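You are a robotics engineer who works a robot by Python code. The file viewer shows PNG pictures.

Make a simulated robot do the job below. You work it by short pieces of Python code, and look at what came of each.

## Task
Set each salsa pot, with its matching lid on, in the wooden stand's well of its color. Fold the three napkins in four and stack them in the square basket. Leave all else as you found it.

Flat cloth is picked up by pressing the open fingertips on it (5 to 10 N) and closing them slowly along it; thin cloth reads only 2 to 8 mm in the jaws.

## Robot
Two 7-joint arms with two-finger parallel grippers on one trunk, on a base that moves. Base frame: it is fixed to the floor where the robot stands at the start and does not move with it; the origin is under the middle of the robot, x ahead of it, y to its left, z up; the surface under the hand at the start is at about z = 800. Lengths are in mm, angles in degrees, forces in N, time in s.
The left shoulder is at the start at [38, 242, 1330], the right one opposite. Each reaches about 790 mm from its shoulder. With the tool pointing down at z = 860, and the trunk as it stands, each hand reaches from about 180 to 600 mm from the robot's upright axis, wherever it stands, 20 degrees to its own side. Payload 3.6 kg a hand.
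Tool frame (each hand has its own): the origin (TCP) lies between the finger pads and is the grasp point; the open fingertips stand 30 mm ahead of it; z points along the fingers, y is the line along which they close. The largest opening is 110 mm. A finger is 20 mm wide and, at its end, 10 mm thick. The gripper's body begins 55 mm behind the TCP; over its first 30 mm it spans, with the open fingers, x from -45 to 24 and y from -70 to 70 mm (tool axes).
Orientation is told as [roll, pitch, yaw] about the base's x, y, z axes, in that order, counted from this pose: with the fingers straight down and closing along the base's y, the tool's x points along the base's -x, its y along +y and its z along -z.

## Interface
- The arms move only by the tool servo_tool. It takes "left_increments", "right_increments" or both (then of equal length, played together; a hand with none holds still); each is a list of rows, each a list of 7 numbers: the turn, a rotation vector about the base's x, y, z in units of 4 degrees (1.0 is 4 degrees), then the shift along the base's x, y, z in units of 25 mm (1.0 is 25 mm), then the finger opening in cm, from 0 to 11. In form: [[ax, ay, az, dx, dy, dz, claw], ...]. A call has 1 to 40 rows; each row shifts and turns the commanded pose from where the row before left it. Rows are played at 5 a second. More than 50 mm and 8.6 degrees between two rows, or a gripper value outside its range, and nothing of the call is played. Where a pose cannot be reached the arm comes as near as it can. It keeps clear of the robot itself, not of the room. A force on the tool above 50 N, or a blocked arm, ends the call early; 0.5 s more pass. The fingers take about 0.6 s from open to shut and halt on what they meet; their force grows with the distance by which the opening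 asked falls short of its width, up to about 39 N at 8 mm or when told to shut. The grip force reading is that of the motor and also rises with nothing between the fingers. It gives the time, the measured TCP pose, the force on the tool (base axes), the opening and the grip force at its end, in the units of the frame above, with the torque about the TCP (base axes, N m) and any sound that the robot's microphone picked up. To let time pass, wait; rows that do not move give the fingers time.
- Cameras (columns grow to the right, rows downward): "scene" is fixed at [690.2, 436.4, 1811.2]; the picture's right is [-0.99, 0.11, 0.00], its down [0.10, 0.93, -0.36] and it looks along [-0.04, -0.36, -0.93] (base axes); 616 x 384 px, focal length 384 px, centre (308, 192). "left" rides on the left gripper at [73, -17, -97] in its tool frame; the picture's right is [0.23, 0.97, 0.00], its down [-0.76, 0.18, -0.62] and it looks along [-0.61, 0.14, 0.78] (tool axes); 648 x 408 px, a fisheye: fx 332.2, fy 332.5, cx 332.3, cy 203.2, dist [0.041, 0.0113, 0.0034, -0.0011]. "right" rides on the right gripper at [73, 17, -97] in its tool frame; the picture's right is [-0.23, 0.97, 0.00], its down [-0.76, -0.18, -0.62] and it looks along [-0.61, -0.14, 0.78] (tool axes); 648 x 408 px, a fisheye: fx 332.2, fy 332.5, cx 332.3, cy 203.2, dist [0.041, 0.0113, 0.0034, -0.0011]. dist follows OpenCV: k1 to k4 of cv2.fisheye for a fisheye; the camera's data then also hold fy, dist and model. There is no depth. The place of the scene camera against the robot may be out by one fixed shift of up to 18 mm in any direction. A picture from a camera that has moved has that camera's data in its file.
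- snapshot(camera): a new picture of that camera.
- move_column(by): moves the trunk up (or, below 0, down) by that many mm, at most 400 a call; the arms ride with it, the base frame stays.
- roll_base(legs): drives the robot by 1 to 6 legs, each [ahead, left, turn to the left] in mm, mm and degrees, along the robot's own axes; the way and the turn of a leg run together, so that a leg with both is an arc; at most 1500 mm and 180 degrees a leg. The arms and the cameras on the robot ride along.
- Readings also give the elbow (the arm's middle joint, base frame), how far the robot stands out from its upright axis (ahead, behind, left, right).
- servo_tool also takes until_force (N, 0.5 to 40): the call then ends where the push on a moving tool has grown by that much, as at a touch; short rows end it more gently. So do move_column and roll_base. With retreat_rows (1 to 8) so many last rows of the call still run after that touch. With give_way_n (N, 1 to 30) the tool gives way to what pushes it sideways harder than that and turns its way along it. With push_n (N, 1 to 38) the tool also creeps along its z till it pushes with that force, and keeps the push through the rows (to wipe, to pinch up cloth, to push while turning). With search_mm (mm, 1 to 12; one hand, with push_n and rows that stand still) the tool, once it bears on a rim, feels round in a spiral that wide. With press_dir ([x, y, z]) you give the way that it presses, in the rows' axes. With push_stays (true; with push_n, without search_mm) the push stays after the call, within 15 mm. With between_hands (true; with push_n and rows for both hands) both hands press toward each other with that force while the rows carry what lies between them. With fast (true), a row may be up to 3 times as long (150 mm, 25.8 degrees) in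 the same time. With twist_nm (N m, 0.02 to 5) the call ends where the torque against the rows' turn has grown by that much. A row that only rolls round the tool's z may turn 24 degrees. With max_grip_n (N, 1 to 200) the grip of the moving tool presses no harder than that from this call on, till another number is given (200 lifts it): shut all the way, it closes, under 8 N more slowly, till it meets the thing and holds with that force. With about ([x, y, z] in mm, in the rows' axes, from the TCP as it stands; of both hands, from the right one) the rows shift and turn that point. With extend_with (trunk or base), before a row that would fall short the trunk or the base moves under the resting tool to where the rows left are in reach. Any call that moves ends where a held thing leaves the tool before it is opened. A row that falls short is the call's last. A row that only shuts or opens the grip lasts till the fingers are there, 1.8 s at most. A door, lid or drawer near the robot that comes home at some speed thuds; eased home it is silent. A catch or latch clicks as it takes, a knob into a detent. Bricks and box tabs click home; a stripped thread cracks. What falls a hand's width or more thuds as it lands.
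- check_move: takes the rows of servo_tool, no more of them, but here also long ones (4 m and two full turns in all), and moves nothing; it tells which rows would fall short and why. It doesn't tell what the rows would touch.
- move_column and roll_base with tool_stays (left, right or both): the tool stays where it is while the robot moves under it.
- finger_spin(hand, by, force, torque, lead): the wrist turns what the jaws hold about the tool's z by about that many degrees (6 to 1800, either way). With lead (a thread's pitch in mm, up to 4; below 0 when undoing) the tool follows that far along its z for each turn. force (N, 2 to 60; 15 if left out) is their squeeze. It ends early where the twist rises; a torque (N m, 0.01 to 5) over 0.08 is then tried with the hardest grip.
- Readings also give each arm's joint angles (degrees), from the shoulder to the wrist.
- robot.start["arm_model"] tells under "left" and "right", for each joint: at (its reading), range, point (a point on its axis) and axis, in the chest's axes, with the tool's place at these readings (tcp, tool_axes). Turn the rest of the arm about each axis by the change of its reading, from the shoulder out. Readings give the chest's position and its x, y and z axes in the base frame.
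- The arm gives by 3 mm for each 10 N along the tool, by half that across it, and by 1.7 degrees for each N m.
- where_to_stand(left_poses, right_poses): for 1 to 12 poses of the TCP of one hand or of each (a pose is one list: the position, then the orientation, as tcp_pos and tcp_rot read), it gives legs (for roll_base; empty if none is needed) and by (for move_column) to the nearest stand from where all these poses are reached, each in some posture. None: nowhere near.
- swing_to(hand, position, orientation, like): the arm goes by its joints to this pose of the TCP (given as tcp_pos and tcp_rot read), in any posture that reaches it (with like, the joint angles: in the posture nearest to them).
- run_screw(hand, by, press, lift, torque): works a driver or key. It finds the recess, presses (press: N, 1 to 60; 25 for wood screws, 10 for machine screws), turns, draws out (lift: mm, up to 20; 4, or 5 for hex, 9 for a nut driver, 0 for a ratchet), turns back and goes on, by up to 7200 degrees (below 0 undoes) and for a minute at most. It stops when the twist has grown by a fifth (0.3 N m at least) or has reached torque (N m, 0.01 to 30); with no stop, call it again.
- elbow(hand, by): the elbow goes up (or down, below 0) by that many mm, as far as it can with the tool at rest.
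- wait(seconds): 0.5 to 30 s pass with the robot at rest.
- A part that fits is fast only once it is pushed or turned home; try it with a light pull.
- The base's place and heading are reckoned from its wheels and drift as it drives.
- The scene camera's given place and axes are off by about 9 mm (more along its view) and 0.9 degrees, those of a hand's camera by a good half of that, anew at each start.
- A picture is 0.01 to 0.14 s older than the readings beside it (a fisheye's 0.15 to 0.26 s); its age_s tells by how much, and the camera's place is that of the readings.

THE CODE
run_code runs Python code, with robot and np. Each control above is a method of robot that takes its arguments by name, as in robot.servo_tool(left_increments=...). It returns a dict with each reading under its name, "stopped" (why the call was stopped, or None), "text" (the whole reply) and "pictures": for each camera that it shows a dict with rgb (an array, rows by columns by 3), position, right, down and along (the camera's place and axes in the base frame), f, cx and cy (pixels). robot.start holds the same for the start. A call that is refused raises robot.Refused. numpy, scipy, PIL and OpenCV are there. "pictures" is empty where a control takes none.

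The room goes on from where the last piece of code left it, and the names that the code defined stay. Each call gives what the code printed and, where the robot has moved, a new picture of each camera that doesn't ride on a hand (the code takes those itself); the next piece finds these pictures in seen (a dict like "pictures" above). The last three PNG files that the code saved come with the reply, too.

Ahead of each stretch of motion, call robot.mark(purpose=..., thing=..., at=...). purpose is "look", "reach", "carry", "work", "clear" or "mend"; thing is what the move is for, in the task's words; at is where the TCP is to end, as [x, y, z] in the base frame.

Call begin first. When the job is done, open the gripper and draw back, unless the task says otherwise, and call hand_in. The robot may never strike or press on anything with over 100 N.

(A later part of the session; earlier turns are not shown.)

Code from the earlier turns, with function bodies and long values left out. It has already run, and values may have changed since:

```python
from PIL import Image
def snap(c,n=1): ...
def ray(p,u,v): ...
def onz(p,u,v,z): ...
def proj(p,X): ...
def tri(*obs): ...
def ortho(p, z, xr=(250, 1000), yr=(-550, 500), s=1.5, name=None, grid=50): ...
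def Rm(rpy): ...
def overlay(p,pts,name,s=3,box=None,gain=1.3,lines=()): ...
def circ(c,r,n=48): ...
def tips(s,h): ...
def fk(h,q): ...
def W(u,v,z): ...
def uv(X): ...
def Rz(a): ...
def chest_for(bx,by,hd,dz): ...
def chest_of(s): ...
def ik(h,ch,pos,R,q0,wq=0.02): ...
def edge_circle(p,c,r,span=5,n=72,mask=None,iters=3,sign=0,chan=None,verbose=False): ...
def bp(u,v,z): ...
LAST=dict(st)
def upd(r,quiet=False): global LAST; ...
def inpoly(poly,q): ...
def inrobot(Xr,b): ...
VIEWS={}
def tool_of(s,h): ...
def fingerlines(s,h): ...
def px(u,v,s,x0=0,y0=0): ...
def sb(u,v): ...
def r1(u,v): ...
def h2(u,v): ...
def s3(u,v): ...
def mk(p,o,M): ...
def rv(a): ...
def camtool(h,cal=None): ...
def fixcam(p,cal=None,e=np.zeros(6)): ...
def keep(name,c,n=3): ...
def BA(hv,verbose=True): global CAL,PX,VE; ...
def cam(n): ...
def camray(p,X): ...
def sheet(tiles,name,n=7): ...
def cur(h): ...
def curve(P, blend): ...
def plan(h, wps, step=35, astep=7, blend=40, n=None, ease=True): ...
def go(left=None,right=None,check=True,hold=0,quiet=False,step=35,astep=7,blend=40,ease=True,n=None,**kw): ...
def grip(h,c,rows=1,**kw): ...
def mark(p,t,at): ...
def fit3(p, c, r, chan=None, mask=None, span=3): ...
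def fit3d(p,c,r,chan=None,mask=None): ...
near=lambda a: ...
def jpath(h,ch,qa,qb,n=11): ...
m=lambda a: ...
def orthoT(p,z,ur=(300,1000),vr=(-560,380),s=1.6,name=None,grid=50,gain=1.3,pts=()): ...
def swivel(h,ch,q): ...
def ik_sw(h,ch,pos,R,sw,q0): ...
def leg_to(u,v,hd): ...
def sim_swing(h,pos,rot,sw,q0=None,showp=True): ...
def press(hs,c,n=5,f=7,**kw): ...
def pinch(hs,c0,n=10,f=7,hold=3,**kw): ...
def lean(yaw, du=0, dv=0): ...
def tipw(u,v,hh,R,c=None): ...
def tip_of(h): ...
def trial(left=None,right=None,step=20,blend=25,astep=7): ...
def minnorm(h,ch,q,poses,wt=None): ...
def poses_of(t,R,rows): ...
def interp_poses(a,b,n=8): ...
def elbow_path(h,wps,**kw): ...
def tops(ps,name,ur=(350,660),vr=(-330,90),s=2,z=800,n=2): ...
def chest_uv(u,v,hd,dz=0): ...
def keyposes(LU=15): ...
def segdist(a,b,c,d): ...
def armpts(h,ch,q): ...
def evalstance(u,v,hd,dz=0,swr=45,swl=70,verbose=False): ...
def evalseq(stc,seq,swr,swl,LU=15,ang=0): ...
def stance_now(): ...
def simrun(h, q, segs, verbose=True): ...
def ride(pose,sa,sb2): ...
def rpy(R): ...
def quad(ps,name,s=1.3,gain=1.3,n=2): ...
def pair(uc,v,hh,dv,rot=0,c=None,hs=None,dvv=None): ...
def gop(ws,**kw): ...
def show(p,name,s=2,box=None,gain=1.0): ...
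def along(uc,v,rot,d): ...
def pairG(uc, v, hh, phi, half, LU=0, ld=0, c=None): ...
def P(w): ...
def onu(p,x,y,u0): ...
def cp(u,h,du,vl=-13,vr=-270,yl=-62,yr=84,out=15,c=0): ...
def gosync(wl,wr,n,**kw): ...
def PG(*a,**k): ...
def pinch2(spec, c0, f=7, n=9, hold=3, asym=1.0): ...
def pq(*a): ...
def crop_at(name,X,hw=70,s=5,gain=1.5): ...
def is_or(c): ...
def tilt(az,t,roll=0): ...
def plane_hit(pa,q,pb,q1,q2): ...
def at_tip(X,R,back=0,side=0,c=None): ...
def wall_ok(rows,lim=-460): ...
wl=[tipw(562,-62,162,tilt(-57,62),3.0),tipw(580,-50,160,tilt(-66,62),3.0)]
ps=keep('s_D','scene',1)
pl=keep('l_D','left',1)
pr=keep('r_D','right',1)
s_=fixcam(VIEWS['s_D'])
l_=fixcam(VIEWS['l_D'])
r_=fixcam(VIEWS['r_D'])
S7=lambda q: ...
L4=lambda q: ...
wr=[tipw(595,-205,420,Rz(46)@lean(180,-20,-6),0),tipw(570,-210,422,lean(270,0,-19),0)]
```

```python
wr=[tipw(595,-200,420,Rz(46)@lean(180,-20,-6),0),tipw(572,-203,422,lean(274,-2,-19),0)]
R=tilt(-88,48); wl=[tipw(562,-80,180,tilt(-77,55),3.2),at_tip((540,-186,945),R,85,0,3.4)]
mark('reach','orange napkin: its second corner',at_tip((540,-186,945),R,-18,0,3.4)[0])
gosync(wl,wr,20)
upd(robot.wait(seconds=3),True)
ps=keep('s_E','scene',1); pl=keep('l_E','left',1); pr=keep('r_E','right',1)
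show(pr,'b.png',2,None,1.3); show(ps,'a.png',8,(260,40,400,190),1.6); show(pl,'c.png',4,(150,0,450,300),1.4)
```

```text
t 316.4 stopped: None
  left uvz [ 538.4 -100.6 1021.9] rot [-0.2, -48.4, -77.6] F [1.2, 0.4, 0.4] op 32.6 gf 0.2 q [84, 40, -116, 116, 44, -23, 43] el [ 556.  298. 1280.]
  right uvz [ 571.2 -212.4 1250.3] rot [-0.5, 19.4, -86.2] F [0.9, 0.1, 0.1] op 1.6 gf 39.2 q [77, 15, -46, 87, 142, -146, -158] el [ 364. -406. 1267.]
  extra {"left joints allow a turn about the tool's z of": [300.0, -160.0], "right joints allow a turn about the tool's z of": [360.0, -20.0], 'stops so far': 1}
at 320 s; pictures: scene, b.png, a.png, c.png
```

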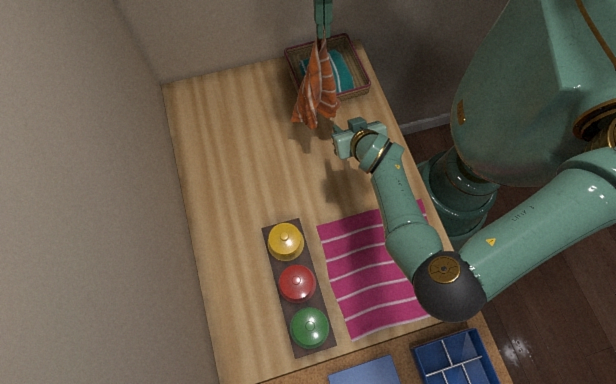

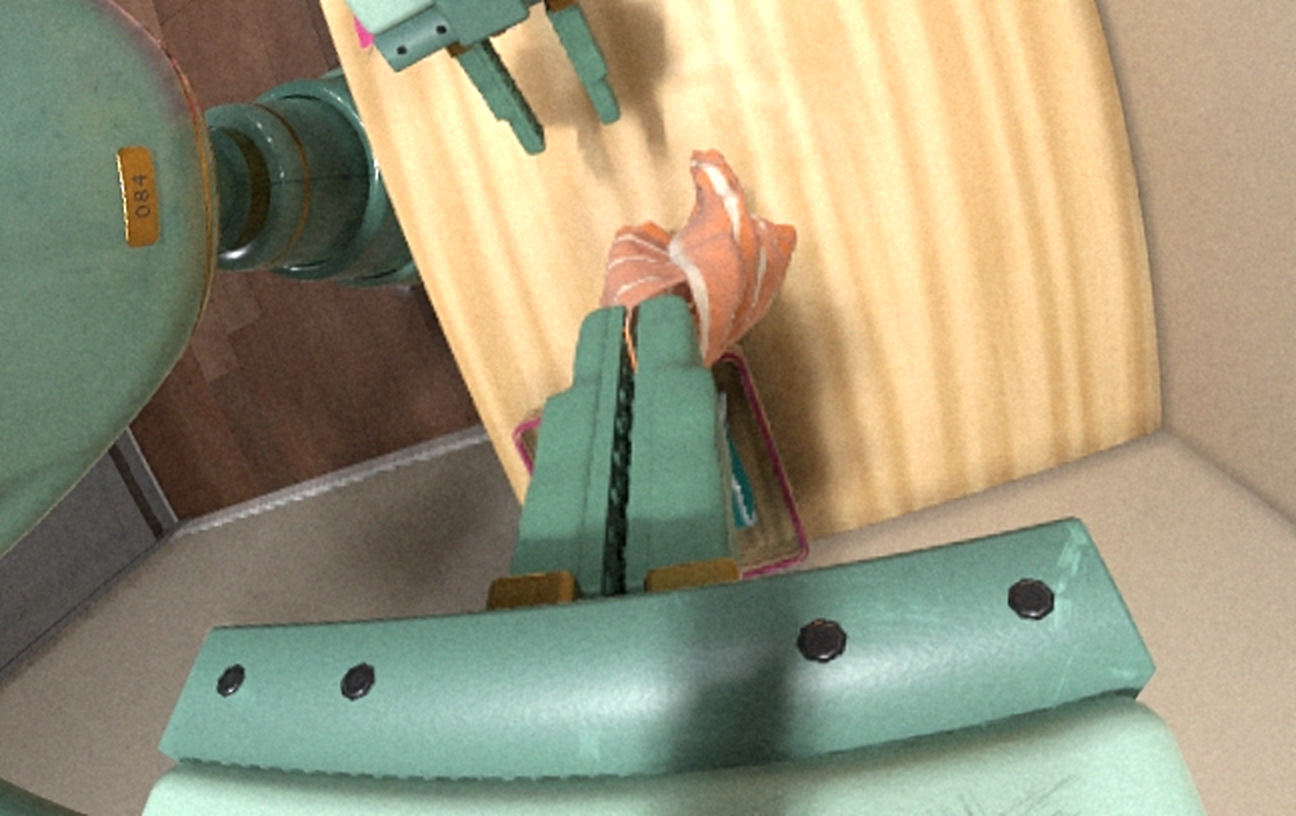

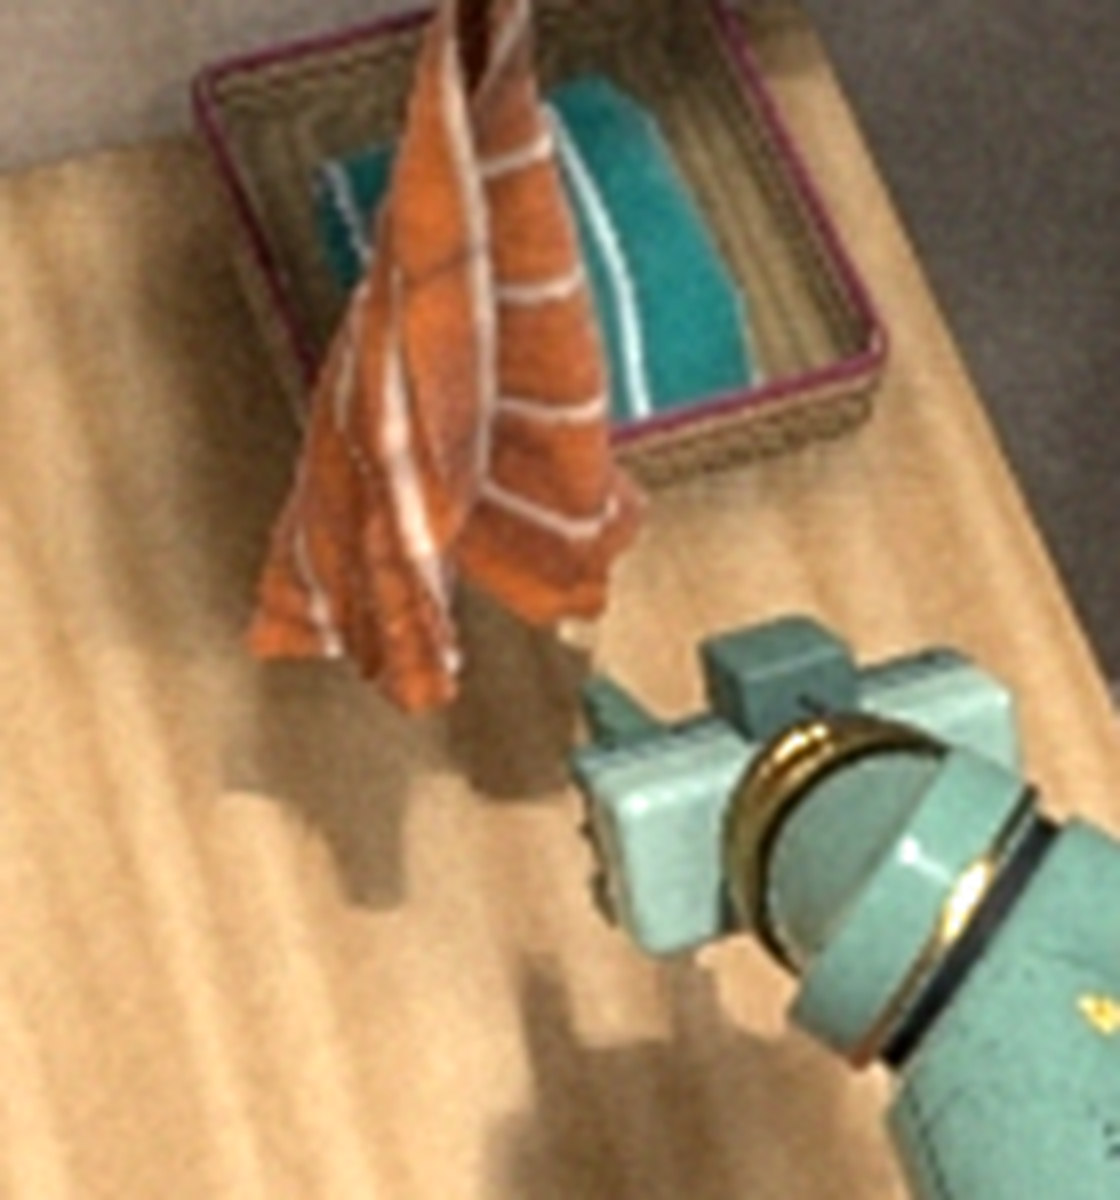

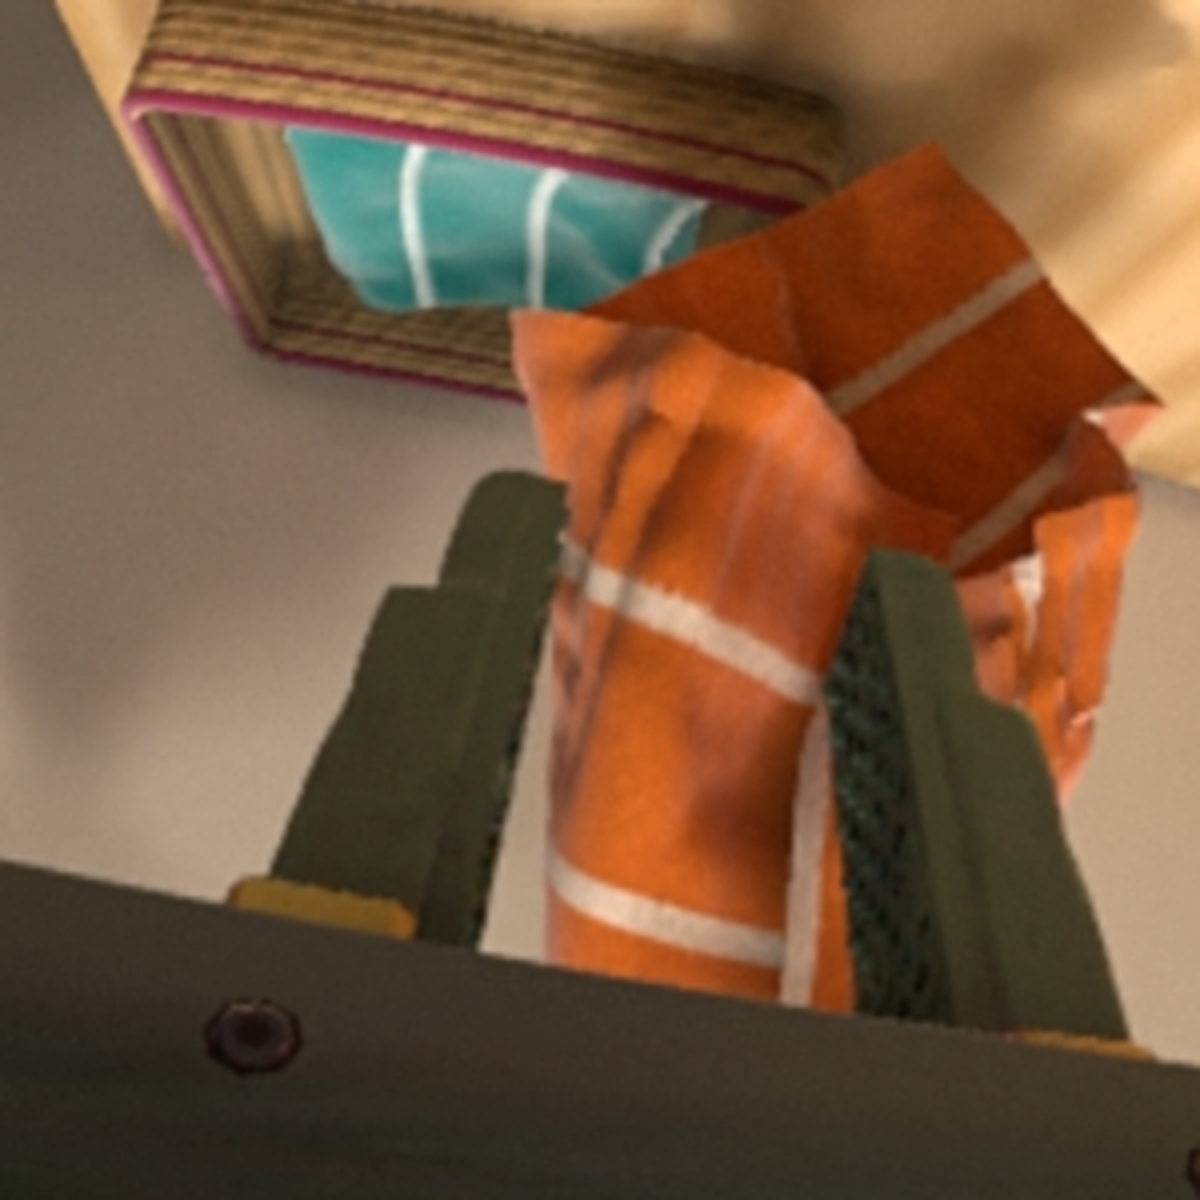

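```python
s_=fixcam(VIEWS['s_E']); l_=fixcam(VIEWS['l_E']); r_=fixcam(VIEWS['r_E'])
S8=lambda q:px(*q,8,260,40)
for nm,a,b in(('stripe1 end',(455,664),(1028,566)),('flute a',(450,697),(1040,520)),('flute b',(410,710),(1140,492)),('stripe2 end',(333,655),(1090,415)),('back fold',(250,645),(1160,405)),('D boundary',(545,622),(830,400)),('B?',(452,560),(880,590))):
    X,e=tri((s_,*S8(a)),(l_,*L4(b))); print(nm,uv(X),e)
h1,h2_=L4((797,1000)),L4((825,700))
for q in((487,300),(485,400),(478,485)): print('hem',uv(plane_hit(s_,S8(q),l_,h1,h2_)))
show(VIEWS['l_E'],'a.png',8,(330,80,460,230),1.5); show(VIEWS['r_E'],'b.png',9,(290,60,410,190),1.2)
```

```text
stripe1 end [ 589.3 -156.   980.7] [0.1, 0.1]
flute a [ 590.5 -150.9  973.6] [2.5, 2.5]
flute b [ 604.4 -152.7  965.8] [0.1, 0.1]
stripe2 end [ 615.9 -198.7  933.8] [1.7, 1.7]
back fold [ 639.6 -218.8  917.9] [0.9, 0.9]
D boundary [ 556.1 -174.5  957.6] [3.5, 3.5]
B? [ 578.4 -193.8  979.1] [1.0, 1.0]
hem [ 577.1 -180.3 1120.5]
hem [ 574.3 -185.2 1069.3]
hem [ 572.1 -193.2 1016.2]
at 320 s; pictures: a.png, b.png
```

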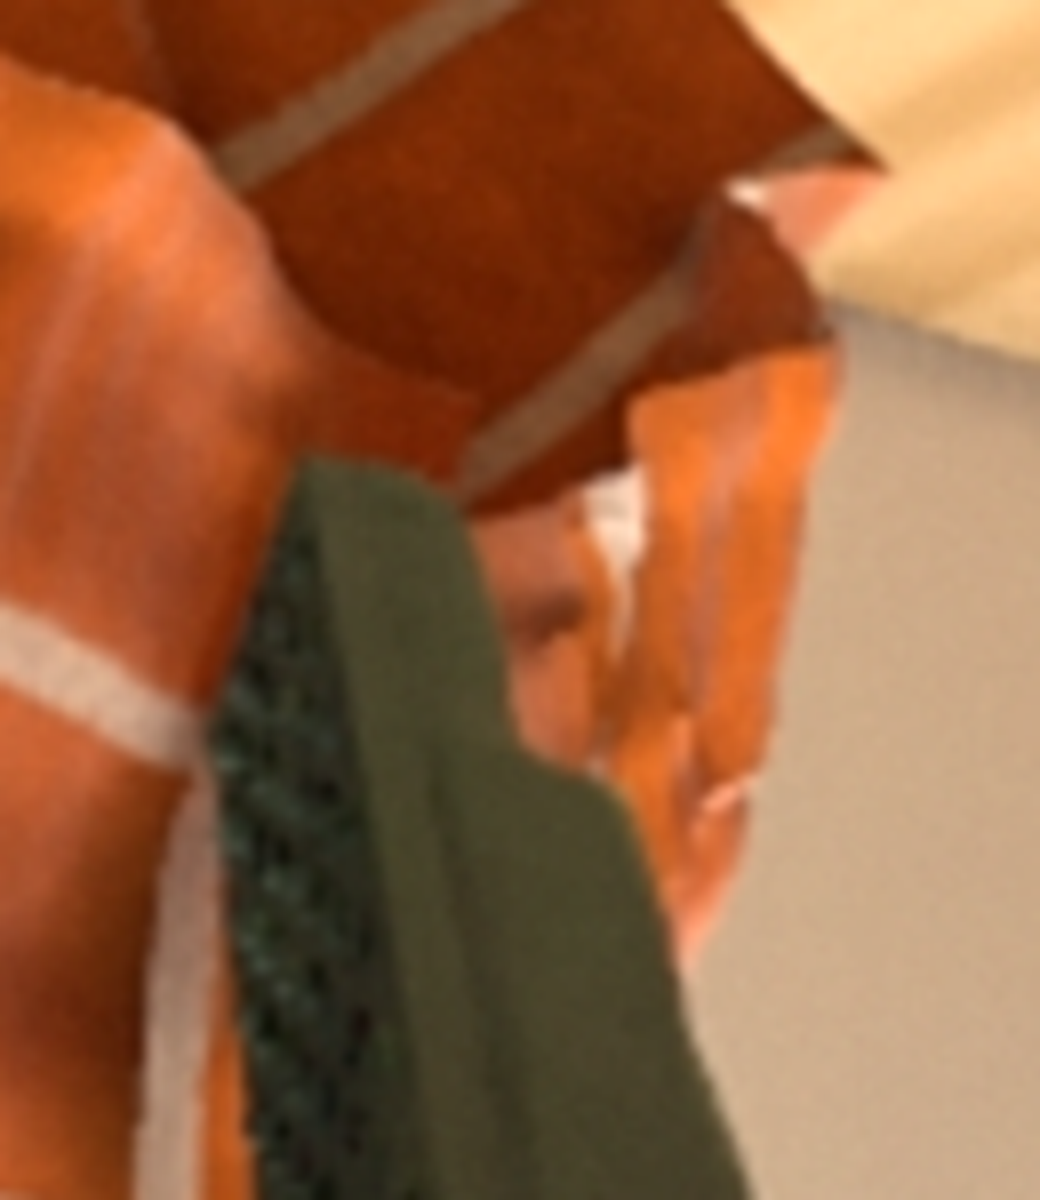

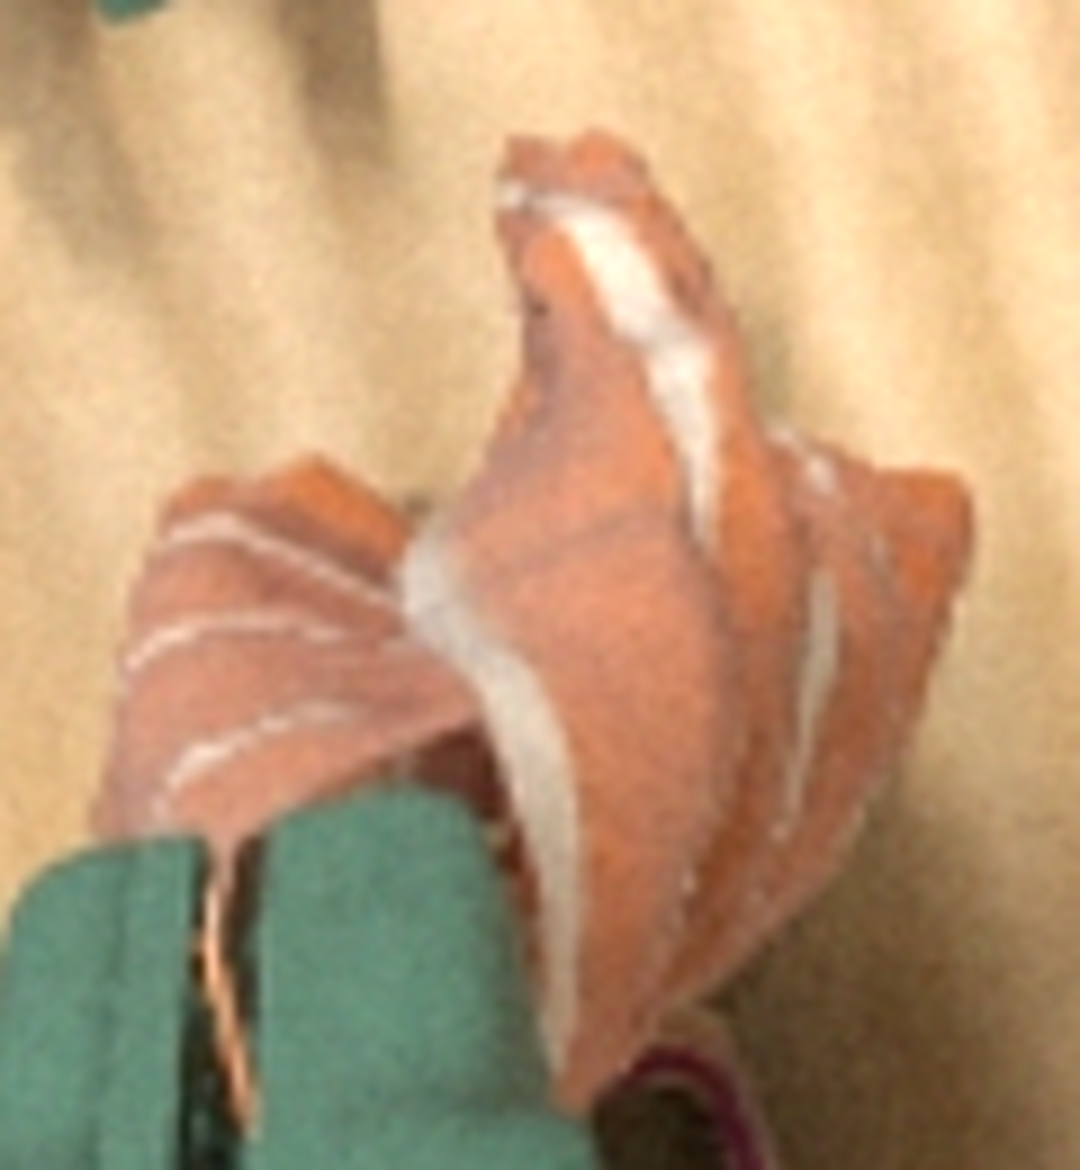

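```python
R=tilt(-90,48); X=(597.5,-165,975)
w=[at_tip(X,R,45,0,4.2),at_tip(X,R,0,0,4.0)]
print(elbow_path('left',w))
mark('reach','orange napkin: its side edge',w[-1][0])
go(w,step=16,astep=4,blend=20)
pl=keep('l_F','left',1); show(pl,'c.png',4,(150,0,450,300),1.5)
```

```text
(array([ 574.,  217., 1311.]), array([  92.,   25., -130.,   95.,   54.,   -2.,   33.]), array([ 574.,  217., 1311.]), array([  92.,   25., -130.,   95.,   54.,   -2.,   33.]))
t 321.9 stopped: None
  left uvz [ 597.6 -142.9  995. ] rot [0.0, -47.6, -79.4] F [0.9, 0.3, 0.9] op 40.6 gf 0.0 q [92, 25, -130, 95, 54, -3, 34] el [ 573.  217. 1311.]
  right uvz [ 571.1 -212.5 1250.4] rot [-0.5, 19.4, -86.3] F [0.8, 0.2, 0.2] op 1.6 gf 39.2 q [77, 15, -46, 87, 142, -146, -158] el [ 364. -406. 1267.]
  extra {"left joints allow a turn about the tool's z of": [350.0, -170.0], 'stops so far': 1}
at 323 s; pictures: scene, c.png
```

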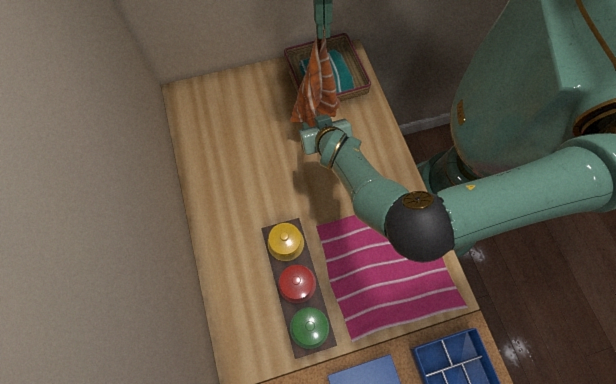

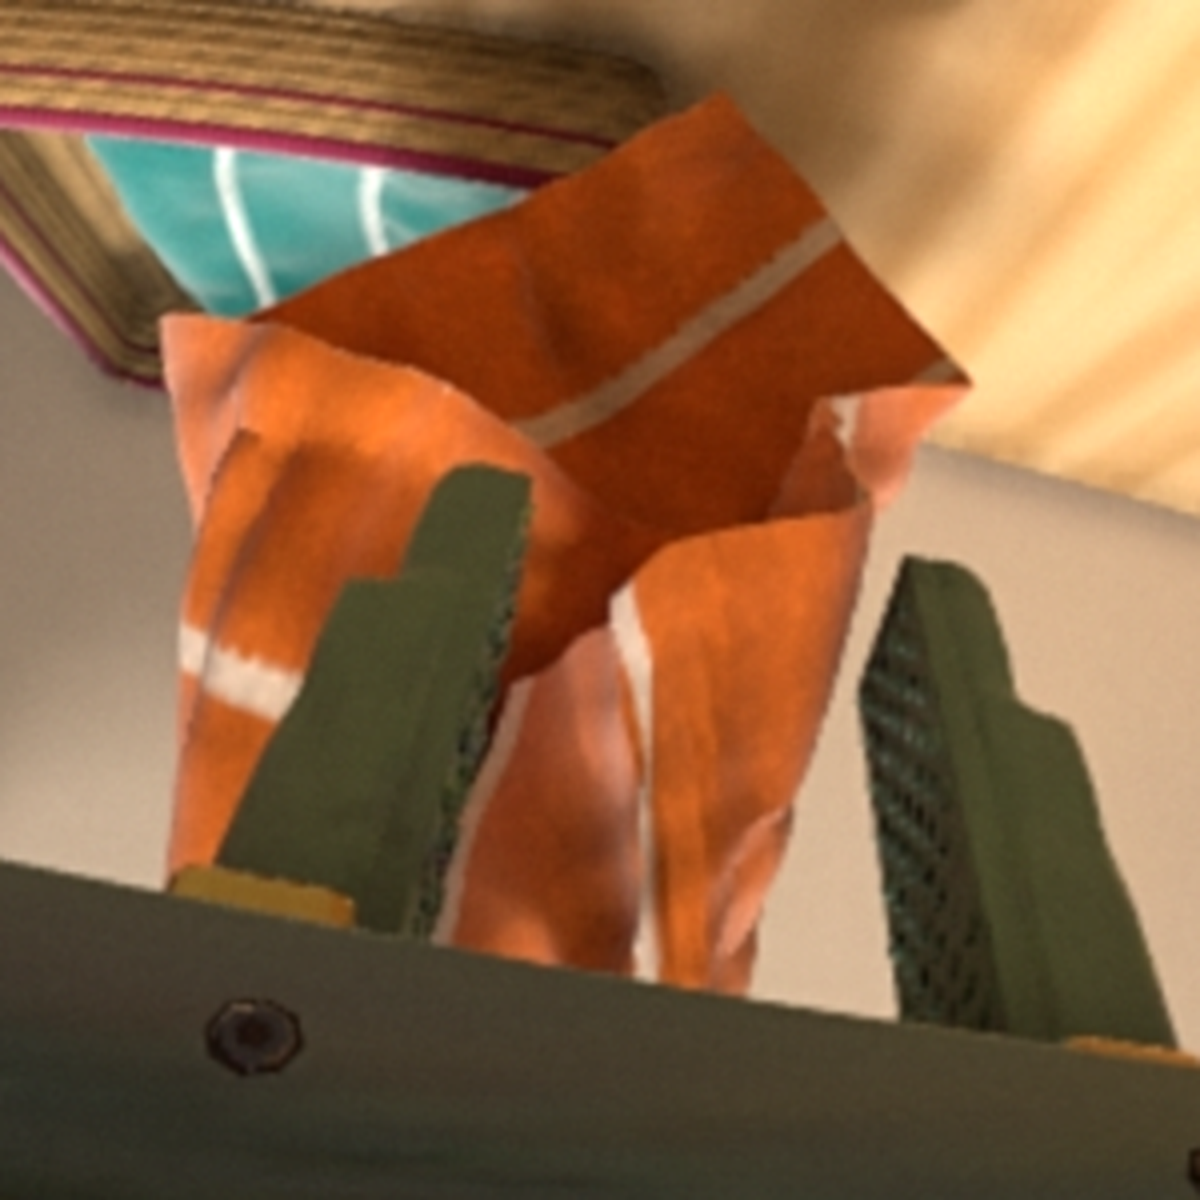

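```python
g=fixcam(VIEWS['l_F'])
for nm,a,b in(('flute b',(1140,492),(868,503)),('stripe end',(1028,566),(622,590))):
    X,e=tri((l_,*L4(a)),(g,*L4(b))); print(nm,uv(X),e)
print(tip_of('left'))
wr=[tipw(610,-225,395,lean(200,-15,-14),0),tipw(650,-250,350,lean(130,-22,-12),0),tipw(665,-265,335,lean(95,-25,-10),0)]
wl=[tipw(620,-100,215,lean(-79.7,-8,42),0),tipw(650,-50,265,lean(-79.7,-18,30),0),tipw(668,-38,285,lean(-79.7,-22,22),0)]
print(elbow_path('right',wr),elbow_path('left',wl)); print(trial(wl,wr))
```

```text
flute b [ 618.8 -182.7  954.1] [0.3, 0.3]
stripe end [ 588.7 -155.2  980. ] [1.0, 1.0]
[ 597.7 -165.   974.8]
(array([ 336., -433., 1240.]), array([  72.,   23.,  -55.,   90.,   99., -108.,  -43.]), array([ 334., -433., 1233.]), array([  70.,   23.,  -56.,   87.,   93., -104.,  -19.])) (array([ 573.,  233., 1319.]), array([  94.,   28., -130.,   99.,   54.,   -7.,   34.]), array([ 545.,  265., 1453.]), array([ 123.,   31., -141.,  115.,   73.,  -37.,   37.]))
(27, 'every row is in reach')
at 323 s; pictures: scene
```

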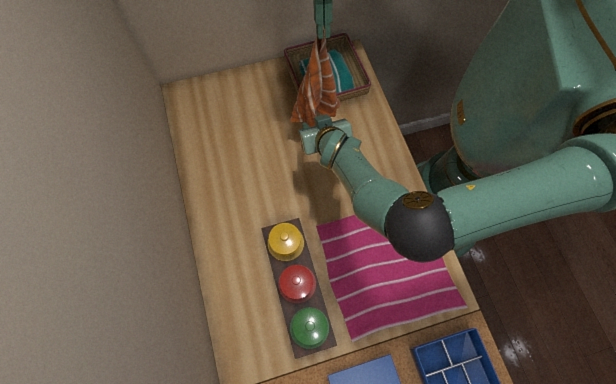

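```python
S=tuple(stance_now())
for yr in(270,255):
    segsR=[(S,cur('right')),(S,P(tipw(630,-240,375,lean(yr,-14,-14)))),(S,P(tipw(690,-262,335,lean(yr,-30,-8)))),(S,P(tipw(680,-262,290,lean(yr,-28,-8)))),(S,P(tipw(540,-262,150,lean(yr,-18,-6)))),(S,P(tipw(390,-262,14,lean(yr,-15,-6))))]
    simrun('right',LAST['right_joint angles'],segsR)
segsL=[(S,cur('left')),(S,P(tipw(640,-85,225,tilt(-62,46)))),(S,P(tipw(690,-30,275,lean(-62,-24,20)))),(S,P(tipw(680,-30,230,lean(-62,-22,20)))),(S,P(tipw(560,-30,110,lean(-66,-16,15)))),(S,P(tipw(450,-30,14,lean(-70,-15,12))))]
simrun('left',LAST['left_joint angles'],segsL)
```

```text
right [ 623. -247. 1203.] err 0 margin 2 min elv -402 [  65    8  -33   86  114 -149 -170] [ 362. -370. 1205.]
  right [ 675. -266. 1161.] err 0 margin 0 min elv -404 [  65   16  -47   85   82 -106 -172] [ 342. -404. 1204.]
  right [ 666. -266. 1116.] err 0 margin 0 min elv -445 [  77   26  -75   86   87  -83 -172] [ 333. -445. 1255.]
  right [ 531. -265.  978.] err 0 margin 0 min elv -486 [  81   36 -108  105   77  -64 -172] [ 296. -486. 1268.]
  right [ 382. -265.  843.] err 0 margin 0 min elv -497 [  64   42 -121  112   43  -56 -164] [ 238. -497. 1198.]
  right [ 623. -247. 1203.] err 0 margin 14 min elv -403 [  66   11  -36   86  113 -143 -158] [ 360. -382. 1213.]
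  right [ 675. -266. 1161.] err 0 margin 0 min elv -383 [  60   12  -39   85   79 -113 -172] [ 344. -383. 1184.]
  right [ 666. -266. 1116.] err 0 margin 0 min elv -431 [  68   23  -62   86   84  -92 -172] [ 331. -431. 1220.]
  right [ 531. -265.  978.] err 0 margin 0 min elv -475 [  57   37  -77  105   76  -86 -172] [ 255. -475. 1179.]
  right [ 382. -265.  843.] err 0 margin 1 min elv -486 [  35   47  -84  112   48  -69 -170] [ 154. -485. 1132.]
  left [ 630.  -66. 1046.] err 0 margin 24 min elv 248 [  80   47 -104  115   46  -43   63] [ 546.  328. 1272.]
  left [ 678.  -20. 1101.] err 0 margin 29 min elv 313 [ 102   44 -114  112   77  -61   45] [ 557.  313. 1358.]
  left [ 669.  -20. 1056.] err 0 margin 32 min elv 307 [  97   43 -115  110   72  -57   46] [ 560.  307. 1334.]
  left [552. -22. 938.] err 0 margin 27 min elv 269 [  81   35 -120  116   56  -66   64] [ 562.  269. 1260.]
  left [442. -24. 842.] err 0 margin 22 min elv 223 [  63   24 -125  111   43  -77   79] [ 531.  223. 1169.]
at 323 s; pictures: none, as the robot has not moved
```

```python
R=tilt(-60,50); w=[at_tip((597.5,-165,975),tilt(-88,48),50,0,4.2),at_tip((557,-160,975),R,75,0,4.2)]
print(elbow_path('left',w))
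mark('mend','orange napkin: unwind the right wrist',w[-1][0])
go(w,step=22,astep=6,blend=30)
z=cur('right')[1][:,2]; wg=np.ones(26); wg[[0,-1]]=.35; wg[[1,-2]]=.7; ang=315*wg/wg.sum()
rows=[[*(z*a/4),0,0,0,0] for a in ang]; wall_ok(rows); rows=np.round(rows,4).tolist(); print(robot.check_move(right_increments=rows)['text'])
```

```text
(array([ 573.,  235., 1317.]), array([  93.,   28., -129.,   99.,   54.,   -5.,   34.]), array([ 522.,  313., 1193.]), array([ 60.,  41., -93., 131.,  30., -69.,  83.]))
t 324.6 stopped: None
  left uvz [ 516.6  -89.8 1043.1] rot [0.2, -50.1, -50.2] F [1.3, 0.2, 0.3] op 40.6 gf 0.1 q [61, 42, -95, 131, 30, -69, 84] el [ 525.  313. 1197.]
  right uvz [ 571.  -212.5 1250.4] rot [-0.5, 19.4, -86.3] F [0.7, 0.0, 0.3] op 1.6 gf 38.6 q [77, 15, -46, 87, 142, -146, -158] el [ 364. -406. 1267.]
  extra {"left joints allow a turn about the tool's z of": [310.0, -160.0], 'stops so far': 1}
every row is in reach
at 325 s; pictures: scene
```

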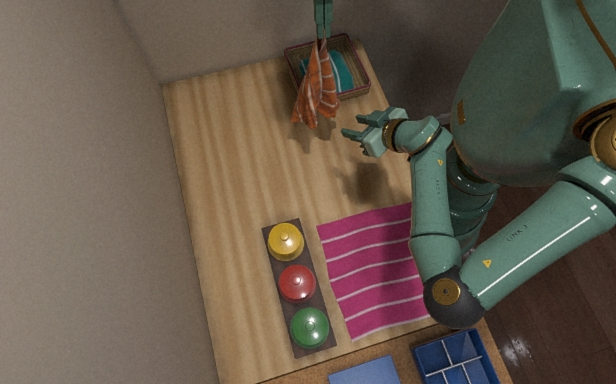

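```python
upd(robot.servo_tool(right_increments=rows))
upd(robot.wait(seconds=3),True)
ps=keep('s_G','scene',1); pl=keep('l_G','left',1); pr=keep('r_G','right',1)
show(pr,'b.png',2,None,1.3); show(ps,'a.png',8,(260,40,400,190),1.6); show(pl,'c.png',4,(150,0,450,300),1.4)
```

```text
t 330.2 stopped: None
  left uvz [ 517.2  -90.  1043.1] rot [0.3, -50.1, -50.4] F [1.2, 0.2, 0.6] op 40.6 gf 0.0 q [62, 42, -96, 131, 30, -69, 84] el [ 526.  312. 1200.]
  right uvz [ 571.4 -212.1 1250.6] rot [14.1, 13.7, -39.4] F [0.5, 0.1, 0.2] op 1.6 gf 38.8 q [119, 24, -110, 88, 152, -83, 110] el [ 323. -434. 1452.]
  extra {"right joints allow a turn about the tool's z of": [70.0, -340.0], 'stops so far': 1}
at 335 s; pictures: scene, b.png, a.png, c.png
```

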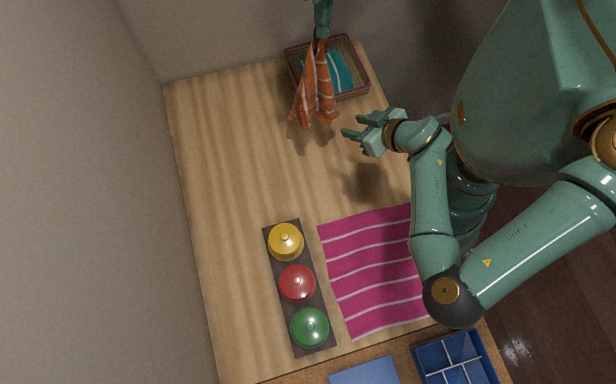

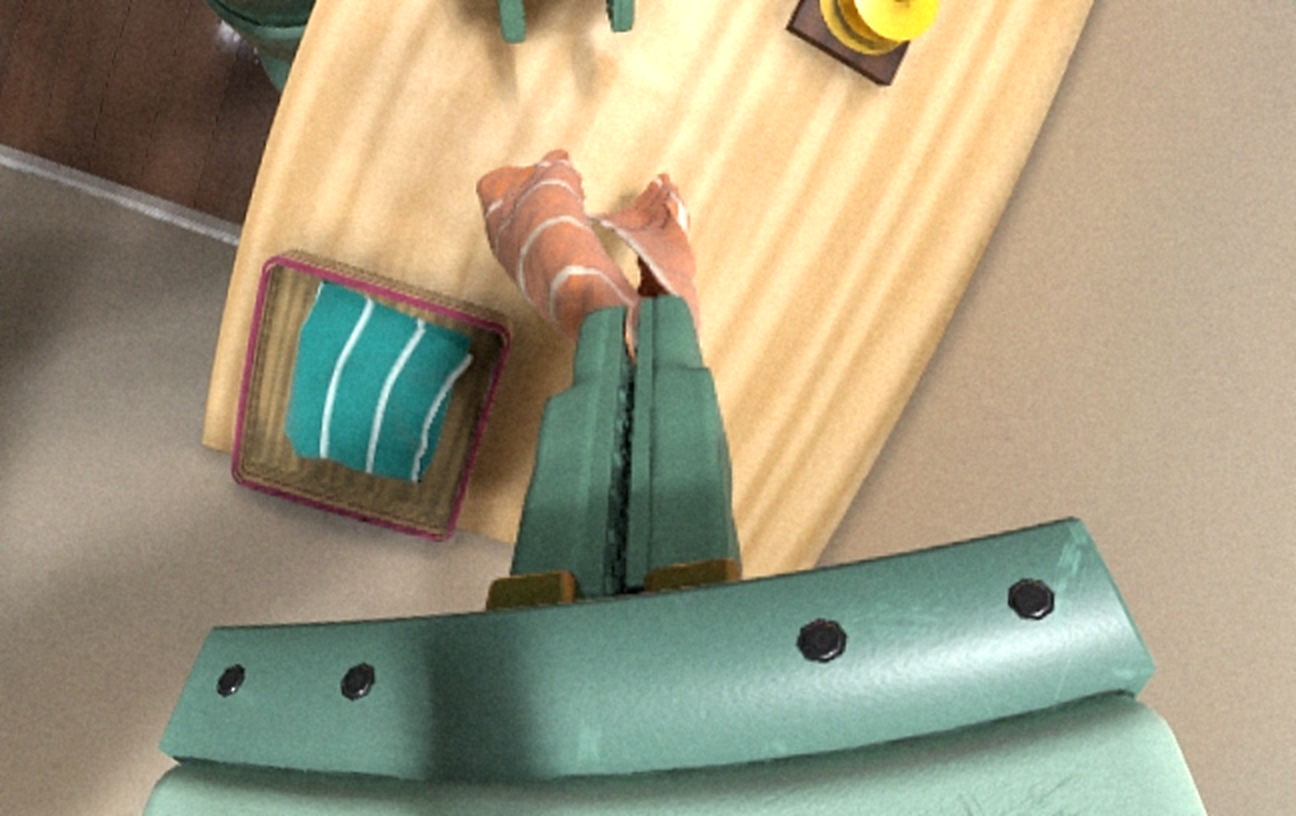

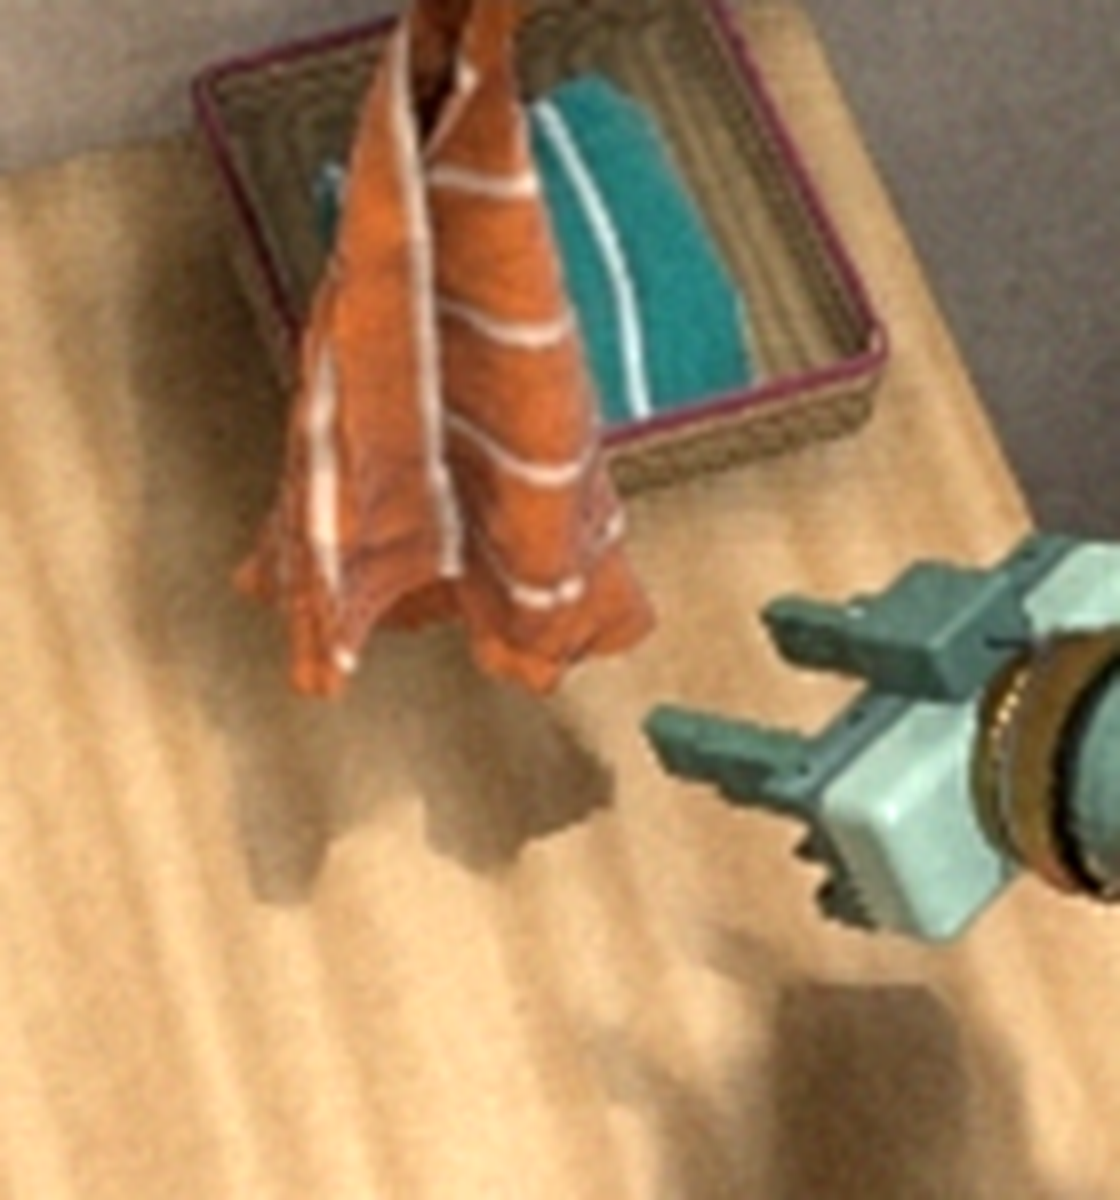

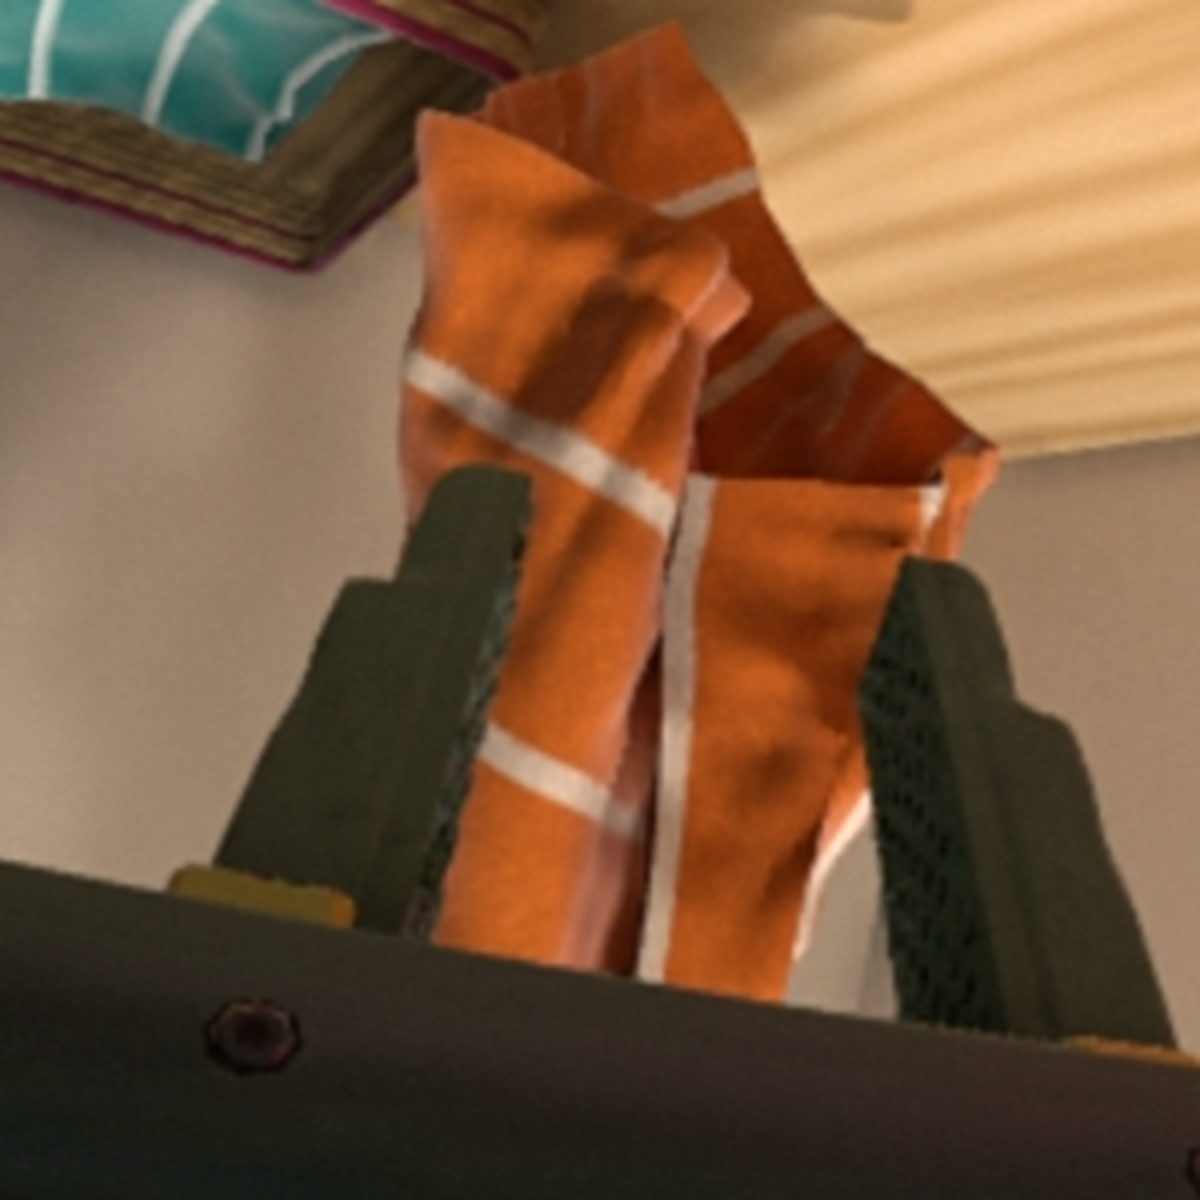

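```python
s_=fixcam(VIEWS['s_G']); l_=fixcam(VIEWS['l_G']); r_=fixcam(VIEWS['r_G'])
for nm,a,b in(('stripe1 end',(346,662),(932,490)),('flute a',(338,692),(945,455)),('flute b',(300,690),(997,450)),('B',(460,574),(692,475)),('Dflute',(545,690),(725,250)),('Dflute2',(485,670),(750,300))):
    X,e=tri((s_,*S8(a)),(l_,*L4(b))); print(nm,uv(X),e)
print(swivel('right',chest_of(LAST),LAST['right_joint angles']))
t,R=cur('right')
for sw in(110,100,90,80,70,60,50):
    qq,e,el=ik_sw('right',chest_of(LAST),t,R,sw,LAST['right_joint angles']); print(sw,qq.round(),e,el)
show(VIEWS['r_G'],'b.png',9,(230,60,360,190),1.2)
```

```text
stripe1 end [ 620.1 -169.8  975. ] [0.7, 0.7]
flute a [ 622.8 -167.6  966.1] [2.9, 2.9]
flute b [ 635.5 -170.3  961.7] [0.9, 0.9]
B [ 577.5 -187.1  983.2] [2.3, 2.3]
Dflute [ 557.  -157.9  953.5] [3.1, 3.1]
Dflute2 [ 572.9 -170.7  952.8] [3.4, 3.4]
(np.float64(111.78657302764866), np.float64(472.81465104154194))
110 [ 117.   25. -108.   88.  151.  -84.  112.] 0.0 [ 324. -436. 1446.]
100 [110.  26. -97.  88. 146. -92. 119.] 0.0 [ 330. -445. 1415.]
90 [ 103.   26.  -86.   88.  142. -100.  125.] 0.0 [ 336. -448. 1384.]
80 [  95.   25.  -76.   88.  139. -110.  132.] 0.0 [ 343. -446. 1352.]
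70 [  88.   23.  -65.   88.  138. -120.  139.] 0.0 [ 350. -438. 1321.]
60 [  82.   20.  -56.   88.  138. -132.  147.] 0.0 [ 357. -425. 1293.]
50 [  77.   16.  -47.   88.  141. -145.  156.] 0.0 [ 364. -406. 1266.]
at 335 s; pictures: b.png
```

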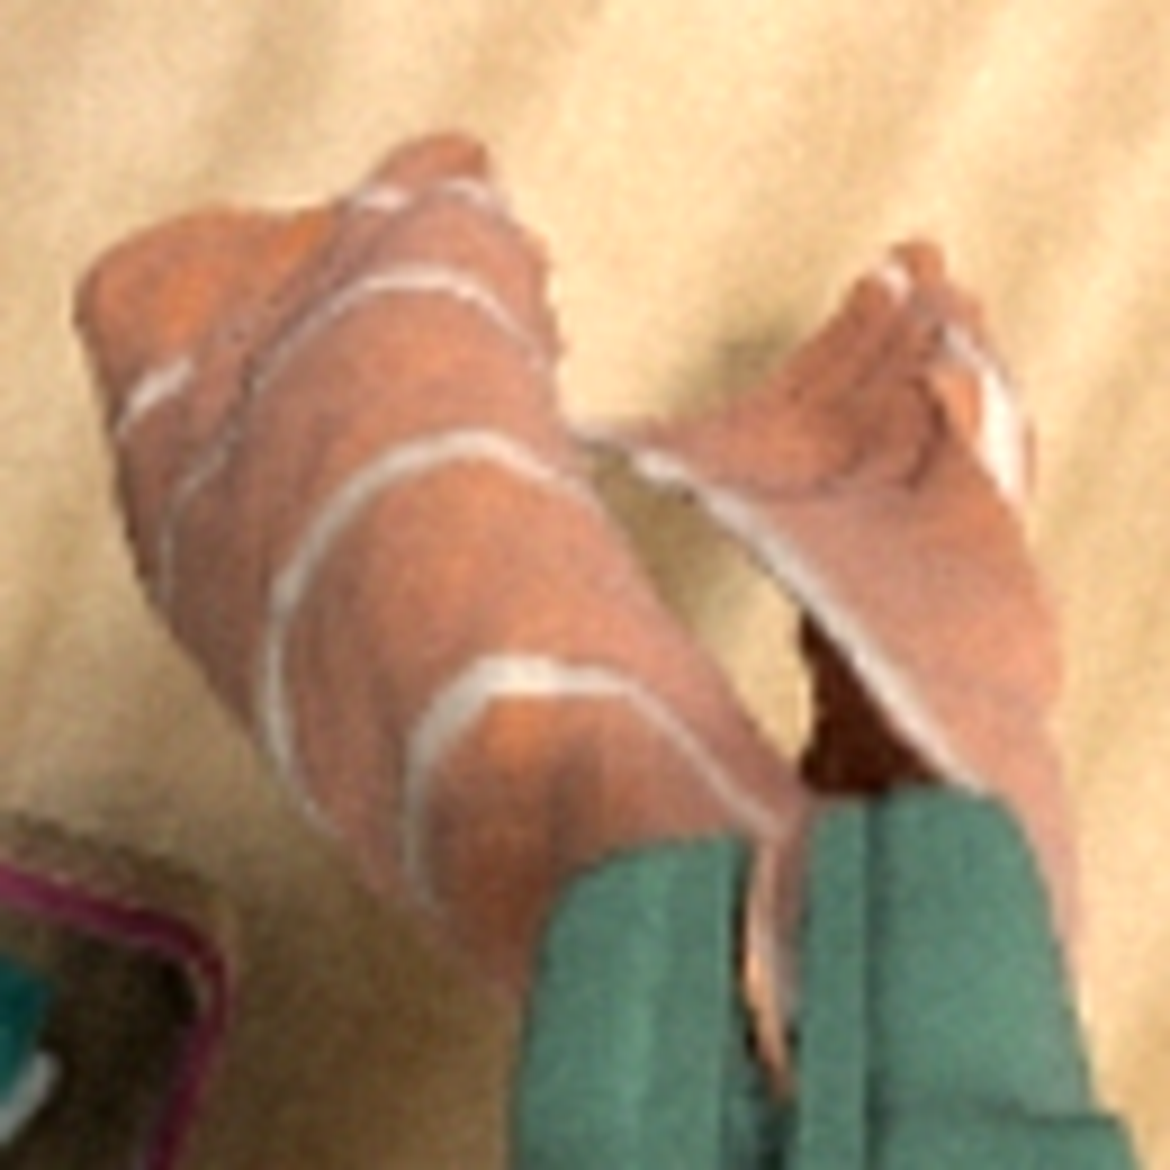

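```python
ps=keep('s_H','scene',4); pr=keep('r_H','right',3)
def cr(p,box,s,g): return Image.fromarray(np.clip(p['rgb']*g,0,255).astype(np.uint8)).crop(box).resize(((box[2]-box[0])*s,(box[3]-box[1])*s),Image.LANCZOS)
sheet([cr(VIEWS[n],(290,5,350,85),10,1.8) for n in('s_E','s_H')],'a.png',2)
sheet([cr(VIEWS[n],(265,100,385,220),6,1.3) for n in('r_E','r_H')],'b.png',2)
```

```text
at 335 s; pictures: a.png, b.png
```

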